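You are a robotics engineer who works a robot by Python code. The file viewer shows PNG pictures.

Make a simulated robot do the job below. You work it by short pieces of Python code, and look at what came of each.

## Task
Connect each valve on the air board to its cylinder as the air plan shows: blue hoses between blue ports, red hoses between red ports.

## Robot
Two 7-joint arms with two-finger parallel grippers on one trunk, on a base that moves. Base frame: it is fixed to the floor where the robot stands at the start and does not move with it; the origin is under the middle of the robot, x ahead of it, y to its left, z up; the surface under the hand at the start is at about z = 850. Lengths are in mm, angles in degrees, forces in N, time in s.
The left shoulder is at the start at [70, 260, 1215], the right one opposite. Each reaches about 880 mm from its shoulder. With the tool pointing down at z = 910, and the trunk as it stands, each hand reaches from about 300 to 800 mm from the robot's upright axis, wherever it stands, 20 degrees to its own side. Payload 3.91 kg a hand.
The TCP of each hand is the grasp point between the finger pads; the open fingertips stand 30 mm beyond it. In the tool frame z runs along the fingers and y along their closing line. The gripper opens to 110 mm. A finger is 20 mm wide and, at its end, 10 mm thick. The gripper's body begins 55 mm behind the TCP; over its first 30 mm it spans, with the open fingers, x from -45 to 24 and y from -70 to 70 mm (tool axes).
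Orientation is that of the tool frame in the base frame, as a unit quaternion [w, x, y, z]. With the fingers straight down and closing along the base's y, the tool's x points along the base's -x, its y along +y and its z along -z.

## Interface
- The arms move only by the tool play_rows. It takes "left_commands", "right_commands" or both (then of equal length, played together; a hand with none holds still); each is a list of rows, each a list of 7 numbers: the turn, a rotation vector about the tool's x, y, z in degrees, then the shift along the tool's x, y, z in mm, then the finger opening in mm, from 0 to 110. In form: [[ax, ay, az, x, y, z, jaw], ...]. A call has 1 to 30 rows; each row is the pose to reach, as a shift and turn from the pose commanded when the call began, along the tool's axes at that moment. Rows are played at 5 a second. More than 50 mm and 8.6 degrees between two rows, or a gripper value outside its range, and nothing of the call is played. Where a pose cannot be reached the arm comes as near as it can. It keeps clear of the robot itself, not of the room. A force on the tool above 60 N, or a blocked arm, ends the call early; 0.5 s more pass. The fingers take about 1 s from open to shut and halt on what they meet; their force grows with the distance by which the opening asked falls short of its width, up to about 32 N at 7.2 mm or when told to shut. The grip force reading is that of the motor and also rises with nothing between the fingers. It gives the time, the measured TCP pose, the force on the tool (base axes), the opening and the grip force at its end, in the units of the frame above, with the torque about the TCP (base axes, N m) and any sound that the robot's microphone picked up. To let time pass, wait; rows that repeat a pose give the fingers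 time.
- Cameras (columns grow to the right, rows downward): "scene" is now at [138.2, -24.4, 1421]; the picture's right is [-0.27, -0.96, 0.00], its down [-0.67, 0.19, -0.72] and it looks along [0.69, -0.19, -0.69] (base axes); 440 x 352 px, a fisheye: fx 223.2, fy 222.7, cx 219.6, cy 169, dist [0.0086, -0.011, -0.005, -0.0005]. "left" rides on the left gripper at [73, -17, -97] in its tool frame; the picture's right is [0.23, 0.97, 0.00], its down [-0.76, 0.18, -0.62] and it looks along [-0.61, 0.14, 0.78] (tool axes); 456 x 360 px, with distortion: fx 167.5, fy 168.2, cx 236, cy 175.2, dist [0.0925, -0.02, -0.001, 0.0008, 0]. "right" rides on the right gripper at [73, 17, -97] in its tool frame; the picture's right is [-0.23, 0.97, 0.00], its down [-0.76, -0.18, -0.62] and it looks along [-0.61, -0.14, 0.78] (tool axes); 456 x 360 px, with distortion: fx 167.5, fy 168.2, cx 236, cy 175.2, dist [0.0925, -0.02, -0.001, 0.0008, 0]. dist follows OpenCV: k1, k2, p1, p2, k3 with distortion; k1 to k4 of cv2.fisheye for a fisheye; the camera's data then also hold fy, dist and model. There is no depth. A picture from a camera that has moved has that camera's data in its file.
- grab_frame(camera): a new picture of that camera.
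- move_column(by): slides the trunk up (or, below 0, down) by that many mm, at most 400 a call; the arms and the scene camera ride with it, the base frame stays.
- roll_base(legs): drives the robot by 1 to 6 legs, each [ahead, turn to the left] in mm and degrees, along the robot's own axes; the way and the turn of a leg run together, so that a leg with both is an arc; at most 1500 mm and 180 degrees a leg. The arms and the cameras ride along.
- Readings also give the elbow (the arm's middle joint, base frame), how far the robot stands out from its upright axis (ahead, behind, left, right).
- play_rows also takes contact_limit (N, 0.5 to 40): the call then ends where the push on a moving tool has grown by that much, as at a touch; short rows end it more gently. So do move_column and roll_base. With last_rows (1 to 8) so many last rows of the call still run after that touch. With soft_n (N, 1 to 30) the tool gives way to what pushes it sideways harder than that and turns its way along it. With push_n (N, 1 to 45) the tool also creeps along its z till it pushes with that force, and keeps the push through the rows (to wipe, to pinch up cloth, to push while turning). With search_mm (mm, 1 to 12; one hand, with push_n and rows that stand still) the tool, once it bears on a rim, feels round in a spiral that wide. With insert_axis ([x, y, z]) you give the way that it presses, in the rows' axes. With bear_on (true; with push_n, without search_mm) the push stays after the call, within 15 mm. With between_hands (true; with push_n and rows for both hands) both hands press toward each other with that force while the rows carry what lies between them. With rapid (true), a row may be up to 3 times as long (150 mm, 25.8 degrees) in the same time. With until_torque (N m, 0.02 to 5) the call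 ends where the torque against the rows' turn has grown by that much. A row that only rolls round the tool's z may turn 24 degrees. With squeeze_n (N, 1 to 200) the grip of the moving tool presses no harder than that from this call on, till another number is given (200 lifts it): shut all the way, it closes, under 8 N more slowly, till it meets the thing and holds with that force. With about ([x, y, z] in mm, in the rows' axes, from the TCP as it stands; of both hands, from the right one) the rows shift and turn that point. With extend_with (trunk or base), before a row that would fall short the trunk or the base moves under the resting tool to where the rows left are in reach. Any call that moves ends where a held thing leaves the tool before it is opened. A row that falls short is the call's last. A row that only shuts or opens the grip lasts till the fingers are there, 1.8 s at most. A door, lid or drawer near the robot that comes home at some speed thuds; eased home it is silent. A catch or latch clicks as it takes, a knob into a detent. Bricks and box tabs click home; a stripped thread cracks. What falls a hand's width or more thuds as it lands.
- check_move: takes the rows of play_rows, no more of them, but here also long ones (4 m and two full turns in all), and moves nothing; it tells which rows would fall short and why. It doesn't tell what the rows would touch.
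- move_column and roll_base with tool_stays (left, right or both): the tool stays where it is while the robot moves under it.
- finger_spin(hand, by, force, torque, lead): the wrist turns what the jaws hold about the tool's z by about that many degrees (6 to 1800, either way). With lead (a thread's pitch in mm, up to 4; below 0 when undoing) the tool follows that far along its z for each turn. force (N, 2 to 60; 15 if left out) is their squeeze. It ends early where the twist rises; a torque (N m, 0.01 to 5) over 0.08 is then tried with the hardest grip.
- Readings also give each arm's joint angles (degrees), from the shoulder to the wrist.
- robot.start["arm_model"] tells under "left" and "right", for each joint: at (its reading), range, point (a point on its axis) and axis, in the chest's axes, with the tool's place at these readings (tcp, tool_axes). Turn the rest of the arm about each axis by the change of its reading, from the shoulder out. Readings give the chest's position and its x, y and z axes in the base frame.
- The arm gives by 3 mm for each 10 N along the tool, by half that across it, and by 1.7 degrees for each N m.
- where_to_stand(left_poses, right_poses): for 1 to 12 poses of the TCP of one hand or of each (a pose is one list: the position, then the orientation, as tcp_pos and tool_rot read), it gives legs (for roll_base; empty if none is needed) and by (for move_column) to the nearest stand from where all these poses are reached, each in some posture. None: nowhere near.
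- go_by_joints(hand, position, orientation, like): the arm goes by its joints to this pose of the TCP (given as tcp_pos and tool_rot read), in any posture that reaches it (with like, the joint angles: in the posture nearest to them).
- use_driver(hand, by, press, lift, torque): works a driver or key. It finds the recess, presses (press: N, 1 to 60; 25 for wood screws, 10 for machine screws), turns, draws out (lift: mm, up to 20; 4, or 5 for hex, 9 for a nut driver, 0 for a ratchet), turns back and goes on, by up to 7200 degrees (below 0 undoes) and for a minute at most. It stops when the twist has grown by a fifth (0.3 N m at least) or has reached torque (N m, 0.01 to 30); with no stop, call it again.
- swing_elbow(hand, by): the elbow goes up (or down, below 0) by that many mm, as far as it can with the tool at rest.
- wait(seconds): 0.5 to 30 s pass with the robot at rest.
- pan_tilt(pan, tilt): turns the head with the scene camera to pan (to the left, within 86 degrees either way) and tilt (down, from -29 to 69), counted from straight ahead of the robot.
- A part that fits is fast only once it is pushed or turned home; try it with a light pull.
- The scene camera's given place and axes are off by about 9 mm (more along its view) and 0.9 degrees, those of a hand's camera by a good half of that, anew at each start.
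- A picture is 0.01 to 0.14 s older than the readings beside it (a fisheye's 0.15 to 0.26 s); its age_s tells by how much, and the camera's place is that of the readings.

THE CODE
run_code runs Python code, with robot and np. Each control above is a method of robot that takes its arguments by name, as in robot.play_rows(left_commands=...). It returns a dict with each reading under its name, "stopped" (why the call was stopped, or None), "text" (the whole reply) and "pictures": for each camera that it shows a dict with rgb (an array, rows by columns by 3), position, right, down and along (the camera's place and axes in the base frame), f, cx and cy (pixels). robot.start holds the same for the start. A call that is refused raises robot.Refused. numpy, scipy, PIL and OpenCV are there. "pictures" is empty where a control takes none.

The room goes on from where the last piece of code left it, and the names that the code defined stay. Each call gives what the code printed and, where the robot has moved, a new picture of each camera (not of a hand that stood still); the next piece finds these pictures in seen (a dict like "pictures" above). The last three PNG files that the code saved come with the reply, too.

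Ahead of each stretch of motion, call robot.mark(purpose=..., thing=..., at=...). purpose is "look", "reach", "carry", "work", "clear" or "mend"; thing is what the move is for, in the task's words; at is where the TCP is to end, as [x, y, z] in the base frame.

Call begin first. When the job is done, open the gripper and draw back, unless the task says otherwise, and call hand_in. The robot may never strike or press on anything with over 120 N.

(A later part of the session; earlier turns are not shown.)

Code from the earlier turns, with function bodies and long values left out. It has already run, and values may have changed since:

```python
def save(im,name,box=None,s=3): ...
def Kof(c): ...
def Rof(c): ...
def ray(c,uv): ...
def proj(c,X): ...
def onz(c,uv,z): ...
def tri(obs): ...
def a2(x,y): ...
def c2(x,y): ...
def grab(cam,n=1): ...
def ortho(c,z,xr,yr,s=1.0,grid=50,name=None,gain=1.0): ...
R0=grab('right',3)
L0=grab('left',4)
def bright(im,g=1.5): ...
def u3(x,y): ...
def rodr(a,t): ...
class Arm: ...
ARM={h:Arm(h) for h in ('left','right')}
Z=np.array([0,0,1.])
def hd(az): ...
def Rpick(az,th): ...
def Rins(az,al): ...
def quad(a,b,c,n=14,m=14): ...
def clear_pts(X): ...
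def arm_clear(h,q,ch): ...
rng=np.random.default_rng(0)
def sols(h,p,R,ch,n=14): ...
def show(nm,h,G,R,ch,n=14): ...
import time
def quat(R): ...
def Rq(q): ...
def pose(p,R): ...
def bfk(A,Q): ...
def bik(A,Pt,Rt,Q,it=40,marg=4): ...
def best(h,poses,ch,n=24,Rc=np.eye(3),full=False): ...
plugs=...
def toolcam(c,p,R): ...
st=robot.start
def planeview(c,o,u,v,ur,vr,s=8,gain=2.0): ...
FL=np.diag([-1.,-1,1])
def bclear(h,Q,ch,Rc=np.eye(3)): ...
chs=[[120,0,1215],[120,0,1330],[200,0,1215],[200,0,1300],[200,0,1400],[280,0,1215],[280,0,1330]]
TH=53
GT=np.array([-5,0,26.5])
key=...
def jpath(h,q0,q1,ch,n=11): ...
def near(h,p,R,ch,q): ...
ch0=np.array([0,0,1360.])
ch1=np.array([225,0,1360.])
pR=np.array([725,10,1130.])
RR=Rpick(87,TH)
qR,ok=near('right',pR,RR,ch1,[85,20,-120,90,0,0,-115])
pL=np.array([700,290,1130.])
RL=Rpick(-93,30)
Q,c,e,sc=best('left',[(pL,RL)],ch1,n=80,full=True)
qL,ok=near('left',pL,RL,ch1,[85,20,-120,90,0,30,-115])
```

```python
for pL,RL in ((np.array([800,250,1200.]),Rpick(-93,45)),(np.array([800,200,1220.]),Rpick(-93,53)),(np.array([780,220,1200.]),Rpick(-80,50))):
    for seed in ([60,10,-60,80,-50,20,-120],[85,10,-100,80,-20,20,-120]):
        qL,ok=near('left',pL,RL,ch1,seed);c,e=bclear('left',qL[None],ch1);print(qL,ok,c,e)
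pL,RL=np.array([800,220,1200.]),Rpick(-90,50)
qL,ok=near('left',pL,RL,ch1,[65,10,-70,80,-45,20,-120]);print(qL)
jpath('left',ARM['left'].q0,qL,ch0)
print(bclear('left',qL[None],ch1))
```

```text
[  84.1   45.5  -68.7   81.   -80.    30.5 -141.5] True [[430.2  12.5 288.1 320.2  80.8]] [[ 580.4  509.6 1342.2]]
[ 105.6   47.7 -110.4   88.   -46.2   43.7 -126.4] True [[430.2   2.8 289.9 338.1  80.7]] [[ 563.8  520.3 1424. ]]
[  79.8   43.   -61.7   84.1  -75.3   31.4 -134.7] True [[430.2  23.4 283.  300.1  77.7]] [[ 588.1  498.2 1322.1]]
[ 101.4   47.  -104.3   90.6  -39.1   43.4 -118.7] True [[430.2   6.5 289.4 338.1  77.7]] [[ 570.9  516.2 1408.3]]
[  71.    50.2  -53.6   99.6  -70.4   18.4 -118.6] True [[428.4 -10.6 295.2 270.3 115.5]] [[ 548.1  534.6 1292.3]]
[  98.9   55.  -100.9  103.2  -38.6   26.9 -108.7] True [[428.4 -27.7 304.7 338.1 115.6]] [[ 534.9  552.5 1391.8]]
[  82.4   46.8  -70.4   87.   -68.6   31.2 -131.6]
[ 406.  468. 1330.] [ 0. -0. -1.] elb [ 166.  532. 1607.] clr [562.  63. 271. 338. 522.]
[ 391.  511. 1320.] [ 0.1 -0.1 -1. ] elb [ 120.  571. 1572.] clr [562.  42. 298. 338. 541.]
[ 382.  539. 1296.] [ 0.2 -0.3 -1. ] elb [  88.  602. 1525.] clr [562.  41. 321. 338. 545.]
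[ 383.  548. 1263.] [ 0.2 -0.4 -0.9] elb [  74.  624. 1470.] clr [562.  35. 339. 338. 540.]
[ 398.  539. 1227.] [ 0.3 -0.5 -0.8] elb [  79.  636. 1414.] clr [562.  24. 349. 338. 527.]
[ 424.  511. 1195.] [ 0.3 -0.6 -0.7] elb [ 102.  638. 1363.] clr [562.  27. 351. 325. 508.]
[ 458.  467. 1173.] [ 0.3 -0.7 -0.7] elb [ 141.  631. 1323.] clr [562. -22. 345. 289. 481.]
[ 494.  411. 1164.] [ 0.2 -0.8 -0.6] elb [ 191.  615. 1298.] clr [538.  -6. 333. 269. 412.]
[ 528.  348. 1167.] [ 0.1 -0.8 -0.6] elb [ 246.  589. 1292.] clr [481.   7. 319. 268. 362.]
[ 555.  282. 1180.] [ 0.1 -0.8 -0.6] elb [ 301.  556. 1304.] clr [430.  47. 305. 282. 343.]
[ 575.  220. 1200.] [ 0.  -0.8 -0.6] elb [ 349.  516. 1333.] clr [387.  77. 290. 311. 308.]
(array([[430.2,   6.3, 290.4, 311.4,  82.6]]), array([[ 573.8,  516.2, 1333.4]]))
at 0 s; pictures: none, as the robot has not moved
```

```python
def bclear(h,Q,ch,Rc=np.eye(3)):
    t,R,ps,ax=bfk(ARM[h],Q);pts=[];rad=[]
    for a,b,r0,r1 in ((ps[:,1],ps[:,3],62,80),(ps[:,3],ps[:,4],75,52),(ps[:,4],ps[:,5],52,50),(ps[:,5],t-R[:,:,2]*100,45,45)):
        for u in np.linspace(0,1,6): pts.append(a+(b-a)*u);rad.append(r0+(r1-r0)*u*(u if r1>r0 else 1))
    for y in (-45,45): pts.append(t+R@np.array([-10,y,-80]));rad.append(33)
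    pts.append(t+R@np.array([80,-17 if h=='left' else 17,-105]));rad.append(22)
    X=np.stack(pts,1);rad=np.array(rad)
    db=np.linalg.norm(np.maximum(np.abs(X[:,4:]-np.array([-15,0,-60]))-np.array([150,150,200]),0),axis=2)-rad[4:]
    dh=np.linalg.norm(X[:,4:]-np.array([70,0,230]),axis=2)-100-rad[4:]
    W=X@Rc.T+ch
    ds,dc,dw=[v.reshape(len(Q),-1)-rad for v in clear_pts(W.reshape(-1,3))]
    dz=W[:,:18,2]-rad[:18]-np.where((W[:,:18,0]<700)&(W[:,:18,1]>-90),960,870)
    return np.c_[ds.min(1),dc.min(1),np.minimum(db.min(1),dh.min(1)),dz.min(1),dw.min(1)],ps[:,3]@Rc.T+ch
def best(h,poses,ch,n=24,Rc=np.eye(3),full=False):
    A=ARM[h];ch=np.array(ch,float);M=len(poses)
    Pt=np.repeat(np.array([Rc.T@(p-ch) for p,R in poses]),n,0);Rt=np.repeat(np.array([Rc.T@R for p,R in poses]),n,0)
    Q=rng.uniform([0,-10,-140,20,-60,-60,-160],[110,70,0,120,20,60,160],(M*n,7))
    Q,ok=bik(A,Pt,Rt,Q,30)
    ok&=(Q[:,1]<88)&(Q[:,2]<40)
    c,e=bclear(h,Q,ch,Rc);m=np.minimum(Q-A.rg[:,0],A.rg[:,1]-Q).min(1)
    sc=np.minimum(np.minimum(c[:,:4].min(1)/2,m),30)+0.02*m;sc[~ok]=-99
    sc=sc.reshape(M,n);i=sc.argmax(1)+np.arange(M)*n
    if full: return Q[ok],c[ok],e[ok],sc.ravel()[ok]
    return sc.max(1),Q[i],c[i],e[i]
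def Rz(a): return rodr(Z,np.radians(a))
def gp(G,R): return (np.array(G,float)-R@GT,R)
AL=90-TH
Lset={'tr':[gp((730,-90,867),Rpick(-93,TH))],'R1L':[gp((765,418,867),Rpick(a,TH)) for a in (65,87)],'R3L':[gp((912,260,867),Rpick(a,TH)) for a in (65,80)]}
for nm,p in (('GB',(530,338,933)),('GR',(462,343,933)),('LR',(456,253,933)),('CR',(450,164,933)),('JR',(438,-15,933))):
    Lset[nm]=[gp(p,Rins(a,AL)) for a in (120,150,180,-150,-120,-90,-60,-30)]
Rset={'B5':[gp((588,-103,867),Rpick(100,TH))],'B1':[gp((815,174,867),Rpick(80,TH))],'R4':[gp((922,-5,867),Rpick(65,TH))],'V1':[gp((606,247,942),Rins(a,AL)) for a in (60,80,100,120)]}
def evalstand(x,y,hdg,z):
    out=[]
    for h,St in (('left',Lset),('right',Rset)):
        poses=[p for v in St.values() for p in v]
        sc=best(h,poses,(x,y,z),n=12,Rc=Rz(hdg))[0];k=0
        for nm,v in St.items():
            s=sc[k:k+len(v)];out.append((nm,int(s.max()),int(s.argmax())));k+=len(v)
    return out
t0=time.time()
for x in (160,230):
  for y in (-60,0,60):
    for hdg in (-15,0,15):
      for z in (1340,1425):
        o=evalstand(x,y,hdg,z);print(x,y,hdg,z,' '.join(f'{a}:{b:3d}/{c}' for a,b,c in o))
print(time.time()-t0)
```

```text
160 -60 -15 1340 tr: 30/0 R1L:  7/1 R3L: 30/0 GB:  7/1 GR:  8/2 LR: 19/4 CR: 17/3 JR: 19/3 B5: -7/0 B1:-99/0 R4:-99/0 V1:-99/0
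160 -60 -15 1425 tr: 30/0 R1L: 29/1 R3L:-99/0 GB: 22/3 GR: 22/7 LR: 22/2 CR: 30/3 JR: 30/3 B5: -3/0 B1:-99/0 R4:-99/0 V1:-99/0
160 -60 0 1340 tr: 30/0 R1L: 21/1 R3L:-99/0 GB: 28/6 GR: 21/5 LR: 20/5 CR: 25/3 JR: 30/3 B5:  7/0 B1:-99/0 R4:-99/0 V1:-99/0
160 -60 0 1425 tr: 26/0 R1L: 19/1 R3L:-99/0 GB: 30/7 GR: 30/6 LR: 30/5 CR: 27/3 JR: 30/4 B5: 12/0 B1:-99/0 R4:-99/0 V1:-99/0
160 -60 15 1340 tr:  8/0 R1L:  8/1 R3L:-99/0 GB: 30/6 GR: 28/6 LR: 29/5 CR: 26/3 JR: 30/4 B5: 23/0 B1: 16/0 R4: 22/0 V1: 21/2
160 -60 15 1425 tr:-99/0 R1L: -3/0 R3L:-99/0 GB: 30/6 GR: 30/6 LR: 30/5 CR: 30/5 JR: 30/4 B5:  8/0 B1:-99/0 R4:-99/0 V1: 20/1
160 0 -15 1340 tr: 30/0 R1L:  4/1 R3L: 29/0 GB: 12/2 GR: 12/5 LR: 18/2 CR: 21/2 JR: 24/3 B5: -1/0 B1:-99/0 R4:-99/0 V1:-99/0
160 0 -15 1425 tr: 30/0 R1L: 23/1 R3L:-99/0 GB: 21/7 GR: 18/7 LR: 23/5 CR: 29/3 JR: 30/3 B5: -4/0 B1:-99/0 R4:-99/0 V1:-99/0
160 0 0 1340 tr: 29/0 R1L: 13/1 R3L:-99/0 GB: 21/6 GR: 14/6 LR: 19/2 CR: 25/3 JR: 30/3 B5:  9/0 B1:-99/0 R4:-99/0 V1: 13/1
160 0 0 1425 tr: 15/0 R1L: 13/1 R3L:-99/0 GB: 24/7 GR: 28/6 LR: 28/5 CR: 27/3 JR: 30/4 B5: 10/0 B1:-99/0 R4:-99/0 V1: 11/1
160 0 15 1340 tr:-99/0 R1L: 14/1 R3L:-99/0 GB: 23/6 GR: 21/6 LR: 24/5 CR: 26/3 JR: 25/4 B5:  8/0 B1: 18/0 R4: 24/0 V1: 30/2
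160 0 15 1425 tr:-99/0 R1L: -3/0 R3L:-99/0 GB: 30/7 GR: 30/6 LR: 30/5 CR: 30/5 JR: 30/5 B5: 11/0 B1:-99/0 R4:-99/0 V1: 30/1
160 60 -15 1340 tr: 30/0 R1L: -4/0 R3L: 12/0 GB: 10/6 GR: 11/1 LR: 17/2 CR: 24/2 JR: 30/3 B5:-17/0 B1:-99/0 R4:-99/0 V1:  3/1
160 60 -15 1425 tr: 30/0 R1L: 19/1 R3L:-99/0 GB: 18/6 GR: 17/6 LR: 23/2 CR: 27/2 JR: 30/3 B5: -8/0 B1:-99/0 R4:-99/0 V1:  6/0
160 60 0 1340 tr: 19/0 R1L:  8/1 R3L:-99/0 GB: 14/2 GR: 11/1 LR: 21/2 CR: 24/2 JR: 30/4 B5:  8/0 B1: -4/0 R4:-99/0 V1: 20/2
160 60 0 1425 tr:-99/0 R1L: 20/1 R3L:-99/0 GB: 20/7 GR: 21/6 LR: 24/5 CR: 28/3 JR: 30/4 B5:  4/0 B1:-99/0 R4:-99/0 V1: 19/1
160 60 15 1340 tr:-99/0 R1L:  9/1 R3L:-99/0 GB: 16/6 GR: 15/6 LR: 21/5 CR: 30/3 JR: 26/5 B5: 12/0 B1: 19/0 R4: 24/0 V1: 30/2
160 60 15 1425 tr:-99/0 R1L: -3/0 R3L:-99/0 GB: 28/7 GR: 29/6 LR: 27/5 CR: 30/5 JR: 29/5 B5: 16/0 B1: 25/0 R4:-99/0 V1: 30/1
230 -60 -15 1340 tr: 28/0 R1L: -4/0 R3L: 16/0 GB:  9/2 GR:  8/1 LR: 10/2 CR:  8/2 JR: 17/2 B5:-12/0 B1:-99/0 R4:-99/0 V1:-99/0
230 -60 -15 1425 tr: 30/0 R1L: 12/1 R3L: 30/0 GB: 15/2 GR: 13/2 LR: 21/2 CR: 22/2 JR: 17/2 B5:  4/0 B1:-99/0 R4:-99/0 V1:-99/0
230 -60 0 1340 tr: 30/0 R1L:  7/1 R3L: 30/0 GB: 18/6 GR: 16/5 LR: 12/4 CR: 19/2 JR: 20/3 B5: 19/0 B1:  4/0 R4: 16/0 V1:  4/1
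230 -60 0 1425 tr: 30/0 R1L: 23/1 R3L:-99/0 GB: 28/6 GR: 29/6 LR: 26/5 CR: 26/3 JR: 30/3 B5: 10/0 B1:-99/0 R4:-99/0 V1:  4/1
230 -60 15 1340 tr: 22/0 R1L: 16/1 R3L:-99/0 GB: 27/6 GR: 21/6 LR: 19/5 CR: 27/3 JR: 26/3 B5: 13/0 B1: 30/0 R4: 30/0 V1: 21/2
230 -60 15 1425 tr: 12/0 R1L: 14/1 R3L:-99/0 GB: 28/6 GR: 30/6 LR: 30/5 CR: 25/5 JR: 30/4 B5: 23/0 B1: 25/0 R4: 30/0 V1: 20/1
230 0 -15 1340 tr: 30/0 R1L: -4/0 R3L: 13/1 GB: 11/1 GR:  7/1 LR:  9/2 CR: 11/1 JR: 17/2 B5:  8/0 B1:-99/0 R4:-99/0 V1:-99/0
230 0 -15 1425 tr: 30/0 R1L: 11/1 R3L: 30/0 GB: 12/1 GR: 14/1 LR: 23/2 CR: 24/2 JR: 28/3 B5:  8/0 B1:-99/0 R4:-99/0 V1:-99/0
230 0 0 1340 tr: 30/0 R1L: -3/0 R3L: 10/0 GB: 13/6 GR: 12/1 LR: 19/2 CR: 21/2 JR: 26/3 B5:-34/0 B1: 18/0 R4: 25/0 V1: 13/2
230 0 0 1425 tr: 30/0 R1L: 18/1 R3L:-99/0 GB: 21/6 GR: 22/6 LR: 20/5 CR: 21/3 JR: 30/3 B5: 18/0 B1:-99/0 R4:-99/0 V1: 14/1
230 0 15 1340 tr: 14/0 R1L: 11/1 R3L:-99/0 GB: 20/6 GR: 13/6 LR: 14/2 CR: 25/3 JR: 25/4 B5: 27/0 B1: 30/0 R4: 30/0 V1: 28/2
230 0 15 1425 tr:-99/0 R1L: 20/1 R3L:-99/0 GB: 23/7 GR: 27/6 LR: 27/5 CR: 23/5 JR: 30/4 B5: 26/0 B1: 30/0 R4: 30/0 V1: 30/2
230 60 -15 1340 tr: 30/0 R1L: -4/0 R3L: 19/1 GB: 14/1 GR:  7/1 LR: 10/1 CR: 15/1 JR: 22/3 B5:  7/0 B1:-99/0 R4:-99/0 V1:  6/1
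230 60 -15 1425 tr: 30/0 R1L:  5/1 R3L: 29/0 GB: 18/6 GR: 12/1 LR: 18/1 CR: 27/2 JR: 30/3 B5: -3/0 B1:-99/0 R4:-99/0 V1:  8/1
230 60 0 1340 tr: 28/0 R1L: -4/0 R3L: 20/0 GB:  9/0 GR:  7/1 LR: 18/2 CR: 23/2 JR: 23/3 B5:  9/0 B1: 24/0 R4: 14/0 V1: 22/2
230 60 0 1425 tr: 20/0 R1L: 13/1 R3L:-99/0 GB: 15/6 GR: 16/6 LR: 19/2 CR: 23/2 JR: 30/4 B5:  5/0 B1: 18/0 R4:-99/0 V1: 22/2
230 60 15 1340 tr:  4/0 R1L:  7/1 R3L:-99/0 GB: 16/2 GR: 14/1 LR: 22/2 CR: 22/3 JR: 21/4 B5: 21/0 B1: 26/0 R4: 30/0 V1: 30/2
230 60 15 1425 tr:-99/0 R1L: 14/1 R3L:-99/0 GB: 20/7 GR: 21/6 LR: 23/5 CR: 25/3 JR: 26/5 B5: 22/0 B1: 30/0 R4: 30/0 V1: 30/2
11.582023620605469
at 0 s; pictures: none, as the robot has not moved
```

```python
for s in ((230,-50,7,1400),(230,-60,9,1390),(245,-50,7,1410),(245,-60,9,1400),(245,-40,5,1400)):
    o=evalstand(*s);print(s,' '.join(f'{a}:{b:3d}/{c}' for a,b,c in o))
def near(h,p,R,ch,q,Rc=np.eye(3)):
    Q,ok=bik(ARM[h],np.array([Rc.T@(p-ch)]),np.array([Rc.T@R]),np.array([q],float),60); return Q[0],ok[0]
ch1=np.array([240,-55,1400.]);Rc1=Rz(8)
for pL,RL in ((np.array([640,330,1120.]),Rpick(-90,25)),(np.array([600,330,1130.]),Rpick(-90,15)),(np.array([720,300,1130.]),Rpick(-90,25)),(np.array([560,300,1130.]),Rpick(-70,25)),(np.array([780,300,1130.]),Rpick(-80,25))):
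    Q,c,e,sc=best('left',[(pL,RL)],ch1,n=80,Rc=Rc1,full=True)
    print(pL)
    for i in np.argsort(-sc)[:2]: print('  ',Q[i].round(),c[i].round(),e[i].round())
```

```text
(230, -50, 7, 1400) tr: 28/0 R1L: 23/1 R3L:-99/0 GB: 26/6 GR: 25/6 LR: 23/5 CR: 28/3 JR: 29/3 B5: 26/0 B1: 15/0 R4: 30/0 V1: 13/1
(230, -60, 9, 1390) tr: 26/0 R1L: 25/1 R3L:-99/0 GB: 27/6 GR: 25/6 LR: 23/5 CR: 28/3 JR: 30/3 B5: 17/0 B1: 19/0 R4: 30/0 V1: 14/1
(245, -50, 7, 1410) tr: 29/0 R1L: 22/1 R3L:-99/0 GB: 25/6 GR: 25/6 LR: 23/5 CR: 25/3 JR: 30/3 B5: 26/0 B1: 16/0 R4: 30/0 V1: 13/1
(245, -60, 9, 1400) tr: 29/0 R1L: 20/1 R3L:-99/0 GB: 27/6 GR: 26/6 LR: 23/5 CR: 28/3 JR: 30/3 B5: 28/0 B1: 19/0 R4: 30/0 V1: 13/2
(245, -40, 5, 1400) tr: 30/0 R1L: 17/1 R3L: 10/0 GB: 25/6 GR: 22/6 LR: 20/5 CR: 22/2 JR: 28/3 B5: 14/0 B1: 16/0 R4: 30/0 V1: 13/1
[ 640.  330. 1120.]
   [  72.   61.  -71.  110.  -80.   12. -139.] [426. -17. 302. 282. 255.] [ 431.  553. 1345.]
   [  72.   61.  -71.  110.  -80.   12. -139.] [426. -17. 302. 282. 255.] [ 431.  553. 1345.]
[ 600.  330. 1130.]
   [ 123.   54. -143.  125.  -46.   10. -124.] [409. -12. 287. 303. 294.] [ 445.  533. 1509.]
   [ 123.   54. -143.  125.  -46.   10. -124.] [409. -12. 287. 304. 294.] [ 445.  533. 1509.]
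[ 720.  300. 1130.]
   [ 113.   42. -137.  100.  -36.   28. -127.] [426.  19. 267. 348. 173.] [ 516.  489. 1493.]
   [ 114.   42. -139.  100.  -35.   28. -127.] [426.  22. 266. 348. 173.] [ 517.  486. 1497.]
[ 560.  300. 1130.]
   [ 120.   67. -139.  136.  -43.    0. -106.] [404.  19. 227. 292. 351.] [ 382.  570. 1465.]
   [ 119.   67. -136.  136.  -44.    0. -106.] [404.  20. 227. 292. 351.] [ 380.  571. 1460.]
[ 780.  300. 1130.]
   [ 106.   39. -128.   88.  -41.   29. -122.] [426.  33. 263. 375. 121.] [ 540.  473. 1469.]
   [ 108.   39. -131.   88.  -39.   29. -121.] [426.  36. 261. 376. 122.] [ 541.  471. 1475.]
at 0 s; pictures: none, as the robot has not moved
```

```python
for s in ((240,-85,12,1385),(245,-80,13,1385),(250,-90,13,1385),(235,-75,12,1385),(255,-100,14,1385)):
    sh=np.array([s[0],s[1],0])+Rz(s[2])@np.array([70,260,0])
    o=evalstand(*s);print(s,round(np.hypot(482-sh[0],590-sh[1])),' '.join(f'{a}:{b:3d}/{c}' for a,b,c in o))
ch1=np.array([245,-85,1385.]);Rc1=Rz(12)
for pL,RL in ((np.array([640,330,1120.]),Rpick(-90,25)),(np.array([600,330,1130.]),Rpick(-90,15)),(np.array([720,300,1130.]),Rpick(-90,25)),(np.array([560,300,1130.]),Rpick(-70,25)),(np.array([620,300,1150.]),Rpick(-80,35))):
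    Q,c,e,sc=best('left',[(pL,RL)],ch1,n=80,Rc=Rc1,full=True)
    print(pL)
    for i in np.argsort(-sc)[:2]: print('  ',Q[i].round(),c[i].round(),e[i].round())
```

```text
(240, -85, 12, 1385) 466 tr: 27/0 R1L: 26/1 R3L:-99/0 GB: 30/6 GR: 29/6 LR: 25/5 CR: 27/3 JR: 26/3 B5: 29/0 B1: 21/0 R4: 30/0 V1: 13/1
(245, -80, 13, 1385) 461 tr: 26/0 R1L: 23/1 R3L:-99/0 GB: 30/6 GR: 28/6 LR: 25/5 CR: 27/3 JR: 24/3 B5: 30/0 B1: 25/0 R4: 30/0 V1: 15/2
(250, -90, 13, 1385) 467 tr: 29/0 R1L: 27/1 R3L:-99/0 GB: 30/6 GR: 28/6 LR: 25/5 CR: 20/3 JR: 27/3 B5: 17/0 B1: 23/0 R4: 30/0 V1: 13/2
(235, -75, 12, 1385) 459 tr: 26/0 R1L: 30/1 R3L:-99/0 GB: 29/6 GR: 28/6 LR: 25/5 CR: 24/3 JR: 29/3 B5: 20/0 B1: 23/0 R4: 30/0 V1: 14/1
(255, -100, 14, 1385) 476 tr: 26/0 R1L: 25/1 R3L:-99/0 GB: 30/6 GR: 30/6 LR: 26/5 CR: 25/3 JR: 30/3 B5: 29/0 B1: 23/0 R4: 30/0 V1: 12/2
[ 640.  330. 1120.]
   [ 117.   51. -140.  108.  -41.   27. -135.] [406.  16. 283. 282. 255.] [ 433.  508. 1481.]
   [ 114.   53. -134.  108.  -45.   26. -136.] [406.  13. 287. 282. 255.] [ 429.  513. 1468.]
[ 600.  330. 1130.]
   [ 120.   53. -136.  119.  -52.   15. -130.] [406.  21. 287. 304. 294.] [ 416.  514. 1489.]
   [ 119.   54. -133.  119.  -54.   15. -130.] [406.  20. 289. 304. 294.] [ 414.  517. 1482.]
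[ 720.  300. 1130.]
   [ 109.   42. -127.   93.  -47.   31. -135.] [406.  38. 266. 348. 173.] [ 494.  471. 1464.]
   [ 108.   42. -126.   93.  -48.   31. -135.] [406.  37. 266. 348. 173.] [ 494.  472. 1462.]
[ 560.  300. 1130.]
   [  83.   71.  -84.  132.  -68.    7. -110.] [404.  56. 250. 292. 351.] [ 338.  555. 1370.]
   [  92.   71.  -95.  132.  -63.    7. -110.] [404.  55. 250. 292. 351.] [ 339.  555. 1387.]
[ 620.  300. 1150.]
   [ 116.   61. -131.  116.  -40.   25. -124.] [406.  28. 303. 296. 284.] [ 379.  537. 1456.]
   [ 114.   62. -128.  116.  -42.   25. -124.] [406.  28. 304. 296. 284.] [ 378.  538. 1450.]
at 0 s; pictures: none, as the robot has not moved
```

```python
ch1=np.array([243,-85,1385.]);Rc1=Rz(12)
def jpath(h,q0,q1,ch,Rc=np.eye(3),n=11):
    Q=np.linspace(q0,q1,n);t,R,ps,ax=bfk(ARM[h],Q);c,e=bclear(h,Q,np.array(ch,float),Rc)
    for i in range(n): print((Rc@t[i]+ch).round(),(Rc@R[i][:,2]).round(1),'elb',e[i].round(),'clr',c[i].round())
qL,ok=near('left',np.array([720,-40,1060.]),Rpick(-93,TH),ch1,[65,10,-90,80,-30,10,-130],Rc1);print(qL,ok)
jpath('left',ARM['left'].q0,qL,ch1,Rc1)
pR=np.array([725,0,1080.]);RR=Rpick(87,TH)
qR,ok=near('right',pR,RR,ch1,[80,25,-115,95,-10,0,-115],Rc1);print(qR,ok)
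jpath('right',ARM['right'].q0,qR,ch1,Rc1)
```

```text
[  71.1   19.5  -91.    90.8  -40.    14.3 -126.1] True
[ 543.  457. 1354.] [ 0. -0. -1.] elb [ 294.  470. 1632.] clr [407.  50. 260. 363. 380.]
[ 522.  500. 1318.] [ 0.1 -0.1 -1. ] elb [ 242.  509. 1580.] clr [407.  -0. 294. 363. 425.]
[ 513.  519. 1264.] [ 0.2 -0.3 -0.9] elb [ 209.  538. 1513.] clr [407. -27. 322. 363. 430.]
[ 523.  511. 1201.] [ 0.3 -0.4 -0.9] elb [ 199.  555. 1439.] clr [407. -31. 337. 353. 415.]
[ 553.  475. 1141.] [ 0.4 -0.5 -0.8] elb [ 215.  561. 1365.] clr [407. -37. 338. 275. 383.]
[ 596.  413. 1093.] [ 0.4 -0.7 -0.7] elb [ 254.  554. 1300.] clr [407. -19. 327. 208. 342.]
[ 643.  331. 1062.] [ 0.3 -0.7 -0.6] elb [ 312.  535. 1252.] clr [407.  18. 304. 161. 302.]
[ 685.  235. 1050.] [ 0.3 -0.8 -0.5] elb [ 381.  504. 1223.] clr [391.  44. 277. 137. 219.]
[ 713.  135. 1051.] [ 0.2 -0.9 -0.5] elb [ 453.  463. 1217.] clr [309.  51. 251. 135. 166.]
[ 723.   41. 1057.] [ 0.  -0.8 -0.5] elb [ 521.  411. 1233.] clr [242.  97. 229. 186. 157.]
[ 720.  -40. 1060.] [-0.  -0.8 -0.6] elb [ 577.  351. 1266.] clr [196. 154. 210. 219. 150.]
[  82.5   32.2 -112.1  112.7  -13.3  -12.2 -100.6] True
[ 806. -373. 1348.] [ 0.  0. -1.] elb [ 577. -481. 1659.] clr [225. 860. 215. 453.  66.]
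[ 803. -469. 1341.] [ 0.1  0.1 -1. ] elb [ 525. -559. 1638.] clr [225. 860. 253. 453.  65.]
[ 789. -535. 1302.] [ 0.2  0.2 -0.9] elb [ 481. -623. 1590.] clr [225. 860. 290. 453.  75.]
[ 779. -557. 1238.] [ 0.3  0.3 -0.9] elb [ 455. -667. 1523.] clr [225. 860. 319. 453.  84.]
[ 780. -532. 1168.] [ 0.4  0.5 -0.8] elb [ 453. -689. 1447.] clr [220. 860. 336. 404.  88.]
[ 790. -464. 1109.] [ 0.4  0.6 -0.7] elb [ 475. -688. 1373.] clr [186. 860. 339. 328.  89.]
[ 801. -366. 1072.] [ 0.3  0.7 -0.6] elb [ 517. -666. 1314.] clr [136. 860. 328. 276.  86.]
[ 802. -255. 1060.] [ 0.3  0.8 -0.6] elb [ 573. -624. 1278.] clr [108. 828. 308. 250.  59.]
[ 787. -147. 1065.] [ 0.2  0.8 -0.5] elb [ 633. -567. 1269.] clr [119. 729. 286. 248.  66.]
[ 757.  -59. 1075.] [ 0.1  0.8 -0.6] elb [ 687. -501. 1287.] clr [143. 655. 267. 260. 112.]
[ 725.   -0. 1080.] [ 0.   0.8 -0.6] elb [ 726. -430. 1330.] clr [143. 589. 248. 274. 118.]
at 0 s; pictures: none, as the robot has not moved
```

```python
ST=dict(robot.start)
def upd(r,show=True):
    global ST
    ST.update({k:v for k,v in r.items() if k!='pictures'})
    if show:
        for h in ('left','right'):
            if h+'_tcp_pos' in r: print(h,np.array(r[h+'_tcp_pos']),'q',np.round(r[h+'_joint angles']),'elb',np.round(r[h+'_elbow']),'F',r[h+'_wrist_force'],'w',r[h+'_gripper_width'],r[h+'_grasp_force'])
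        print('t',r.get('time_s'),'stopped',r['stopped'],'chest',r.get('chest position'),r.get('robot x, y, heading'))
    return r
def chest(): return np.array(ST['chest position']),np.array(ST['chest axes']).T
def tp(h): return np.array(ST[h+'_tcp_pos']),Rq(ST[h+'_tool_rot'])
def jq(h): return np.array(ST[h+'_joint angles'])
qpark,ok=near('left',np.array([560,300,1130.]),Rpick(-70,25),ch1,[83,71,-84,132,-68,7,-110],Rc1);print(qpark,ok)
jpath('left',ARM['left'].q0,qpark,ch1,Rz(-19.3),6)
robot.mark(purpose='reach',thing='blue hose',at=[725,0,1080])
r=upd(robot.move_column(by=170))
r=upd(robot.roll_base(legs=[[0,-19.3],[257,0]]));print(r['text'])
```

```text
[  83.1   70.3  -83.9  131.2  -67.8    6.9 -110.1] True
[ 781.  222. 1354.] [ 0. -0. -1.] elb [ 575.  363. 1632.] clr [318. 142. 260. 363. 127.]
[ 754.  301. 1309.] [ 0.1 -0.1 -1. ] elb [ 518.  442. 1576.] clr [318.  66. 299. 363. 144.]
[ 732.  305. 1233.] [ 0.1 -0.3 -1. ] elb [ 501.  486. 1491.] clr [318.  23. 328. 363. 166.]
[ 726.  243. 1168.] [ 0.  -0.4 -0.9] elb [ 528.  492. 1411.] clr [318.  15. 340. 363. 156.]
[ 722.  154. 1136.] [-0.1 -0.5 -0.9] elb [ 588.  464. 1364.] clr [318.  40. 279. 324. 137.]
[ 714.   79. 1130.] [-0.1 -0.4 -0.9] elb [ 656.  412. 1370.] clr [276.  87. 251. 330. 157.]
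left [ 405.6  467.7 1353.6] q [-15. 132.  23. 111. -76.  38. 131.] elb [ 164.  532. 1631.] F [-0.3, -0.2, 0.1] w 110.0 0.1
right [ 492.7 -398.1 1345.8] q [-28. 147.  25. 102. -60.  43. 141.] elb [ 250. -459. 1657.] F [-0.7, 1.3, -0.7] w 109.8 0.0
t 2.7 stopped None chest [0.8, 0.7, 1386.0] [1.7, -1.6, 0.1]
left [ 780.7  224.  1354.2] q [-15. 132.  23. 111. -76.  38. 131.] elb [ 573.  365. 1631.] F [-0.2, -0.1, 0.7] w 110.0 0.0
right [ 576.3 -621.2 1346.7] q [-28. 147.  25. 102. -60.  43. 141.] elb [ 320. -597. 1659.] F [-0.9, -0.6, 0.2] w 109.8 0.0
t 6.1 stopped None chest [244.8, -84.8, 1385.4] [240.9, -78.8, -19.2]
time_s: 6.1
left_tcp_pos: [780.7, 224.0, 1354.2]
left_tool_rot: [0.0, 0.166, 0.986, 0.0]
left_wrist_force: [-0.2, -0.1, 0.7]
left_wrist_torque: [0.01, 0.07, 0.0]
left_gripper_width: 110.0
left_grasp_force: 0.0
left_joint angles: [-15.0, 132.1, 23.1, 111.4, -75.6, 38.2, 130.8]
left_elbow: [573.1, 364.6, 1630.9]
right_tcp_pos: [576.3, -621.2, 1346.7]
right_tool_rot: [-0.001, 0.167, 0.986, 0.001]
right_wrist_force: [-0.9, -0.6, 0.2]
right_wrist_torque: [-0.01, 0.01, 0.0]
right_gripper_width: 109.8
right_grasp_force: 0.0
right_joint angles: [-27.6, 146.7, 24.8, 102.1, -60.0, 42.8, 140.9]
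right_elbow: [320.3, -597.4, 1659.1]
trunk travel left (down, up): [-895.0, 45.0]
robot x, y, heading: [240.9, -78.8, -19.2]
stands out: [548.0, 284.0, 616.0, 538.0]
chest position: [244.8, -84.8, 1385.4]
chest axes: [[0.9446, -0.3283, -0.0021], [0.3283, 0.9446, 0.0001], [0.002, -0.0008, 1.0]]
head pan, tilt: [-15.5, 43.9]
at 6 s; pictures: scene, right, left
```

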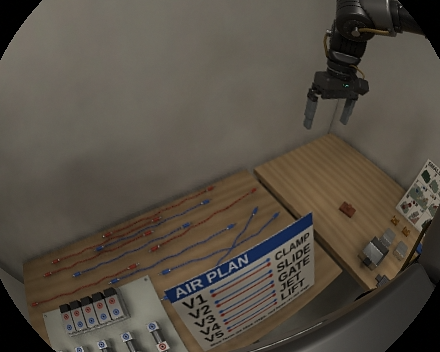

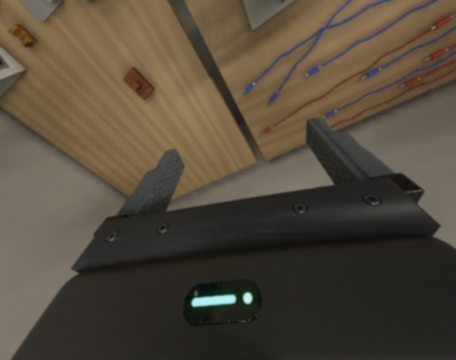

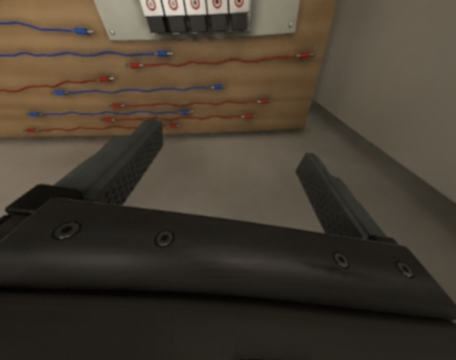

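```python
LOG=[]
def shot(cam,n=3,tag=''):
    c=grab(cam,n)
    if cam!='scene':
        c['tp']=tp(cam)
    c['cam']=cam;c['tag']=tag;LOG.append(c);return c
for c,h in ((L0,'left'),(R0,'right')):
    c['tp']=(np.array(st[h+'_tcp_pos']),Rq(st[h+'_tool_rot']));c['cam']=h;LOG.append(c)
L1=shot('left');R1=shot('right');S1=shot('scene')
ortho(L1,866,(550,1050),(-400,620),1.3,name='a.png',gain=1.4)
ortho(S1,866,(450,1050),(-750,520),1.1,name='b.png',gain=1.5)
save(bright(L1['rgb'],1.6),'c.png',(0,0,456,200),3)
print(onz(L1,(312,100),0))
```

```text
[1159.   794.4    0. ]
at 6 s; pictures: a.png, b.png, c.png
```

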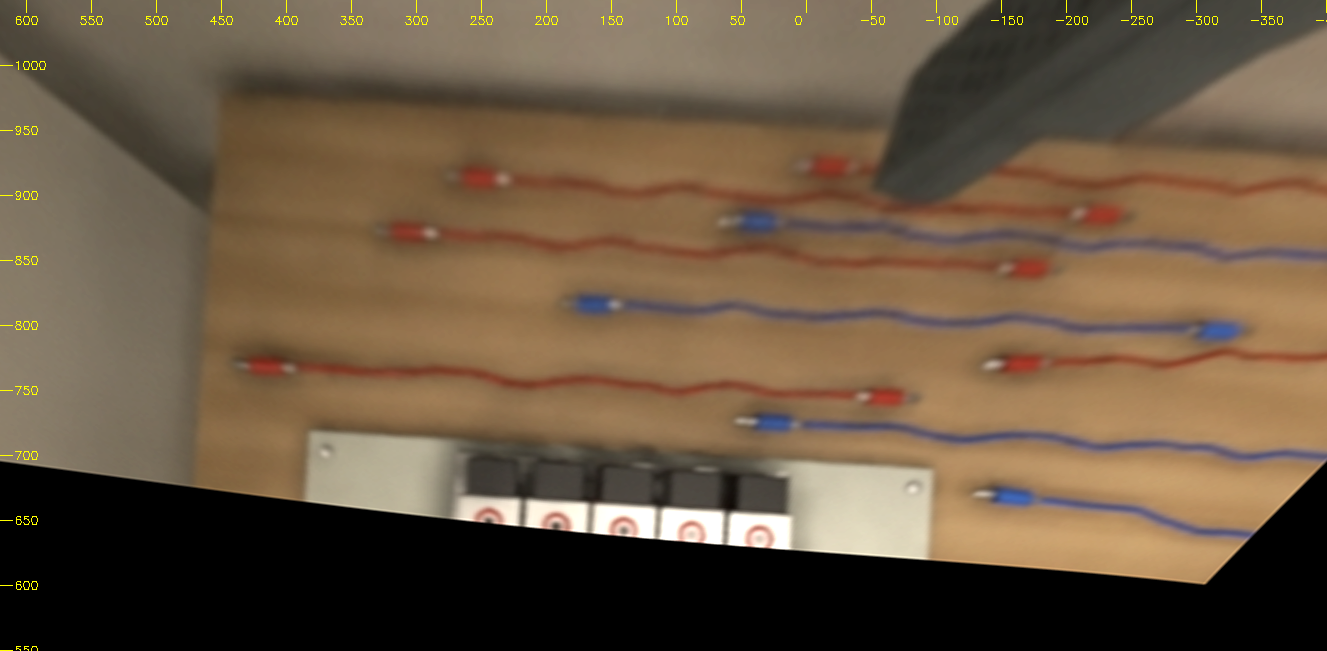

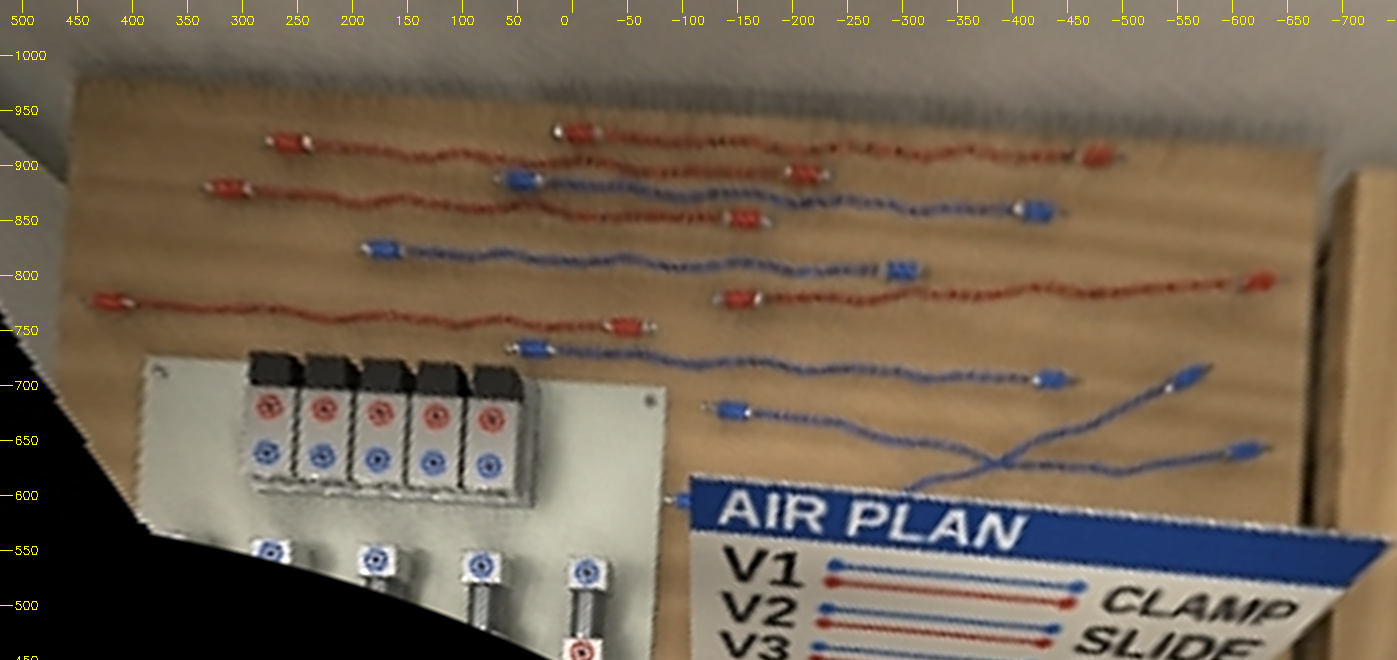

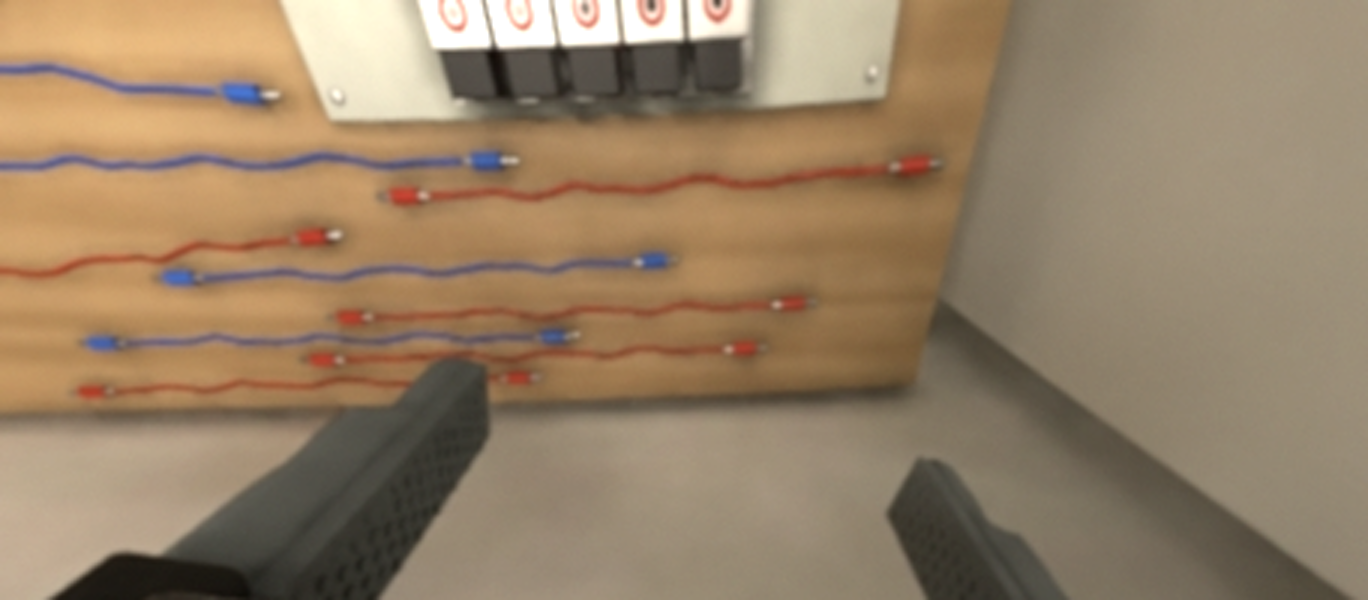

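```python
def gojoints(h,q,show=True):
    ch,Rc=chest();t,R,_,_=ARM[h].fk(q)
    return upd(robot.go_by_joints(hand=h,position=[float(v) for v in Rc@t+ch],orientation=quat(Rc@R),like=[float(v) for v in q]),show)
robot.mark(purpose='reach',thing='blue hose',at=[560,300,1130])
r=gojoints('left',qpark);print(r['text'][:300])
L2=shot('left')
r=upd(robot.roll_base(legs=[[0,31.2]]))
robot.mark(purpose='look',thing='air board',at=[560,300,1130])
r=upd(robot.pan_tilt(pan=5,tilt=66),False)
S2=shot('scene');L3=shot('left')
ch,Rc=chest()
qR,ok=near('right',pR,RR,ch,[80,25,-115,95,-10,0,-115],Rc);print(qR,ok)
robot.mark(purpose='reach',thing='blue hose',at=list(pR))
r=gojoints('right',qR)
R2=shot('right')
```

```text
left [ 714.6   80.4 1129.4] q [  81.   70.  -80.  130.  -69.    7. -110.] elb [ 656.  410. 1362.] F [-0.3, 0.3, 0.0] w 110.0 0.0
right [ 573.7 -621.5 1347.6] q [-28. 147.  25. 102. -60.  43. 141.] elb [ 319. -595. 1659.] F [-0.9, -0.7, 0.1] w 109.8 0.1
t 11.0 stopped None chest [240.9, -83.7, 1385.9] [240.7, -78.8, -19.2]
time_s: 11.0
left_tcp_pos: [714.6, 80.4, 1129.4]
left_tool_rot: [-0.168, -0.619, 0.755, -0.136]
left_wrist_force: [-0.3, 0.3, 0.0]
left_wrist_torque: [-0.01, -0.01, -0.02]
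left_gripper_width: 110.0
left_grasp_force: 0.0
left_joint angles: [80.6, 69.5, -80.5, 130.4, -69.4, 7.1, -110.5]
left_elbow: [6
left [ 561.7  302.5 1128. ] q [  80.   70.  -80.  130.  -69.    7. -110.] elb [ 342.  555. 1362.] F [-1.1, -0.4, -0.3] w 110.0 0.1
right [ 804.9 -370.7 1348.6] q [-28. 147.  25. 102. -60.  43. 141.] elb [ 574. -479. 1661.] F [-0.1, 0.9, -0.4] w 109.8 0.0
t 13.4 stopped None chest [241.9, -82.3, 1385.6] [239.9, -84.1, 12.0]
[  82.5   32.4 -112.1  112.5  -13.3  -11.9 -100.8] True
left [ 561.5  302.7 1129.9] q [  80.   70.  -80.  130.  -69.    7. -110.] elb [ 342.  555. 1362.] F [0.2, 0.8, 0.6] w 110.0 0.0
right [ 725.     0.1 1078.8] q [  80.   33. -108.  112.  -16.  -12. -102.] elb [ 721. -436. 1315.] F [0.3, 0.4, -0.7] w 109.8 0.0
t 20.8 stopped None chest [241.5, -83.9, 1385.2] [239.9, -84.1, 12.0]
at 21 s; pictures: scene, right, left
```

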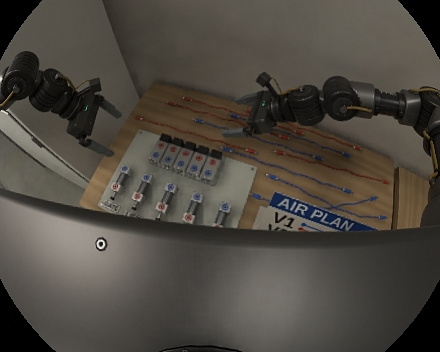

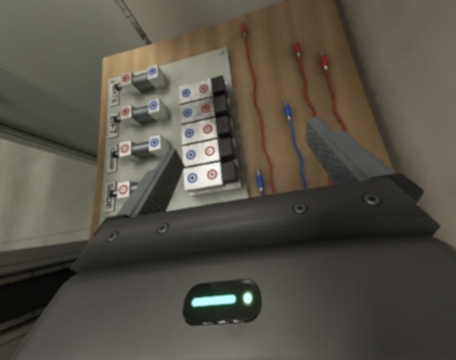

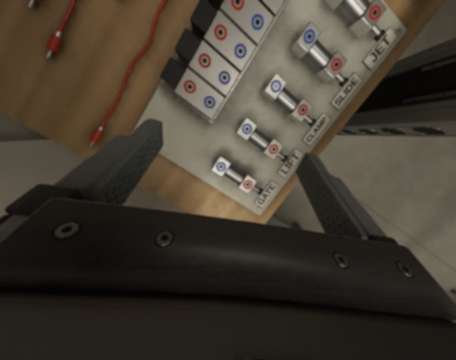

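```python
ortho(R2,919,(420,700),(-40,380),3,name='a.png',gain=1.2)
ortho(L3,912,(420,700),(-40,380),3,name='b.png',gain=1.5)
save(bright(L2['rgb'],1.4),'c.png',(0,0,456,230),3)
```

```text
at 21 s; pictures: a.png, b.png, c.png
```

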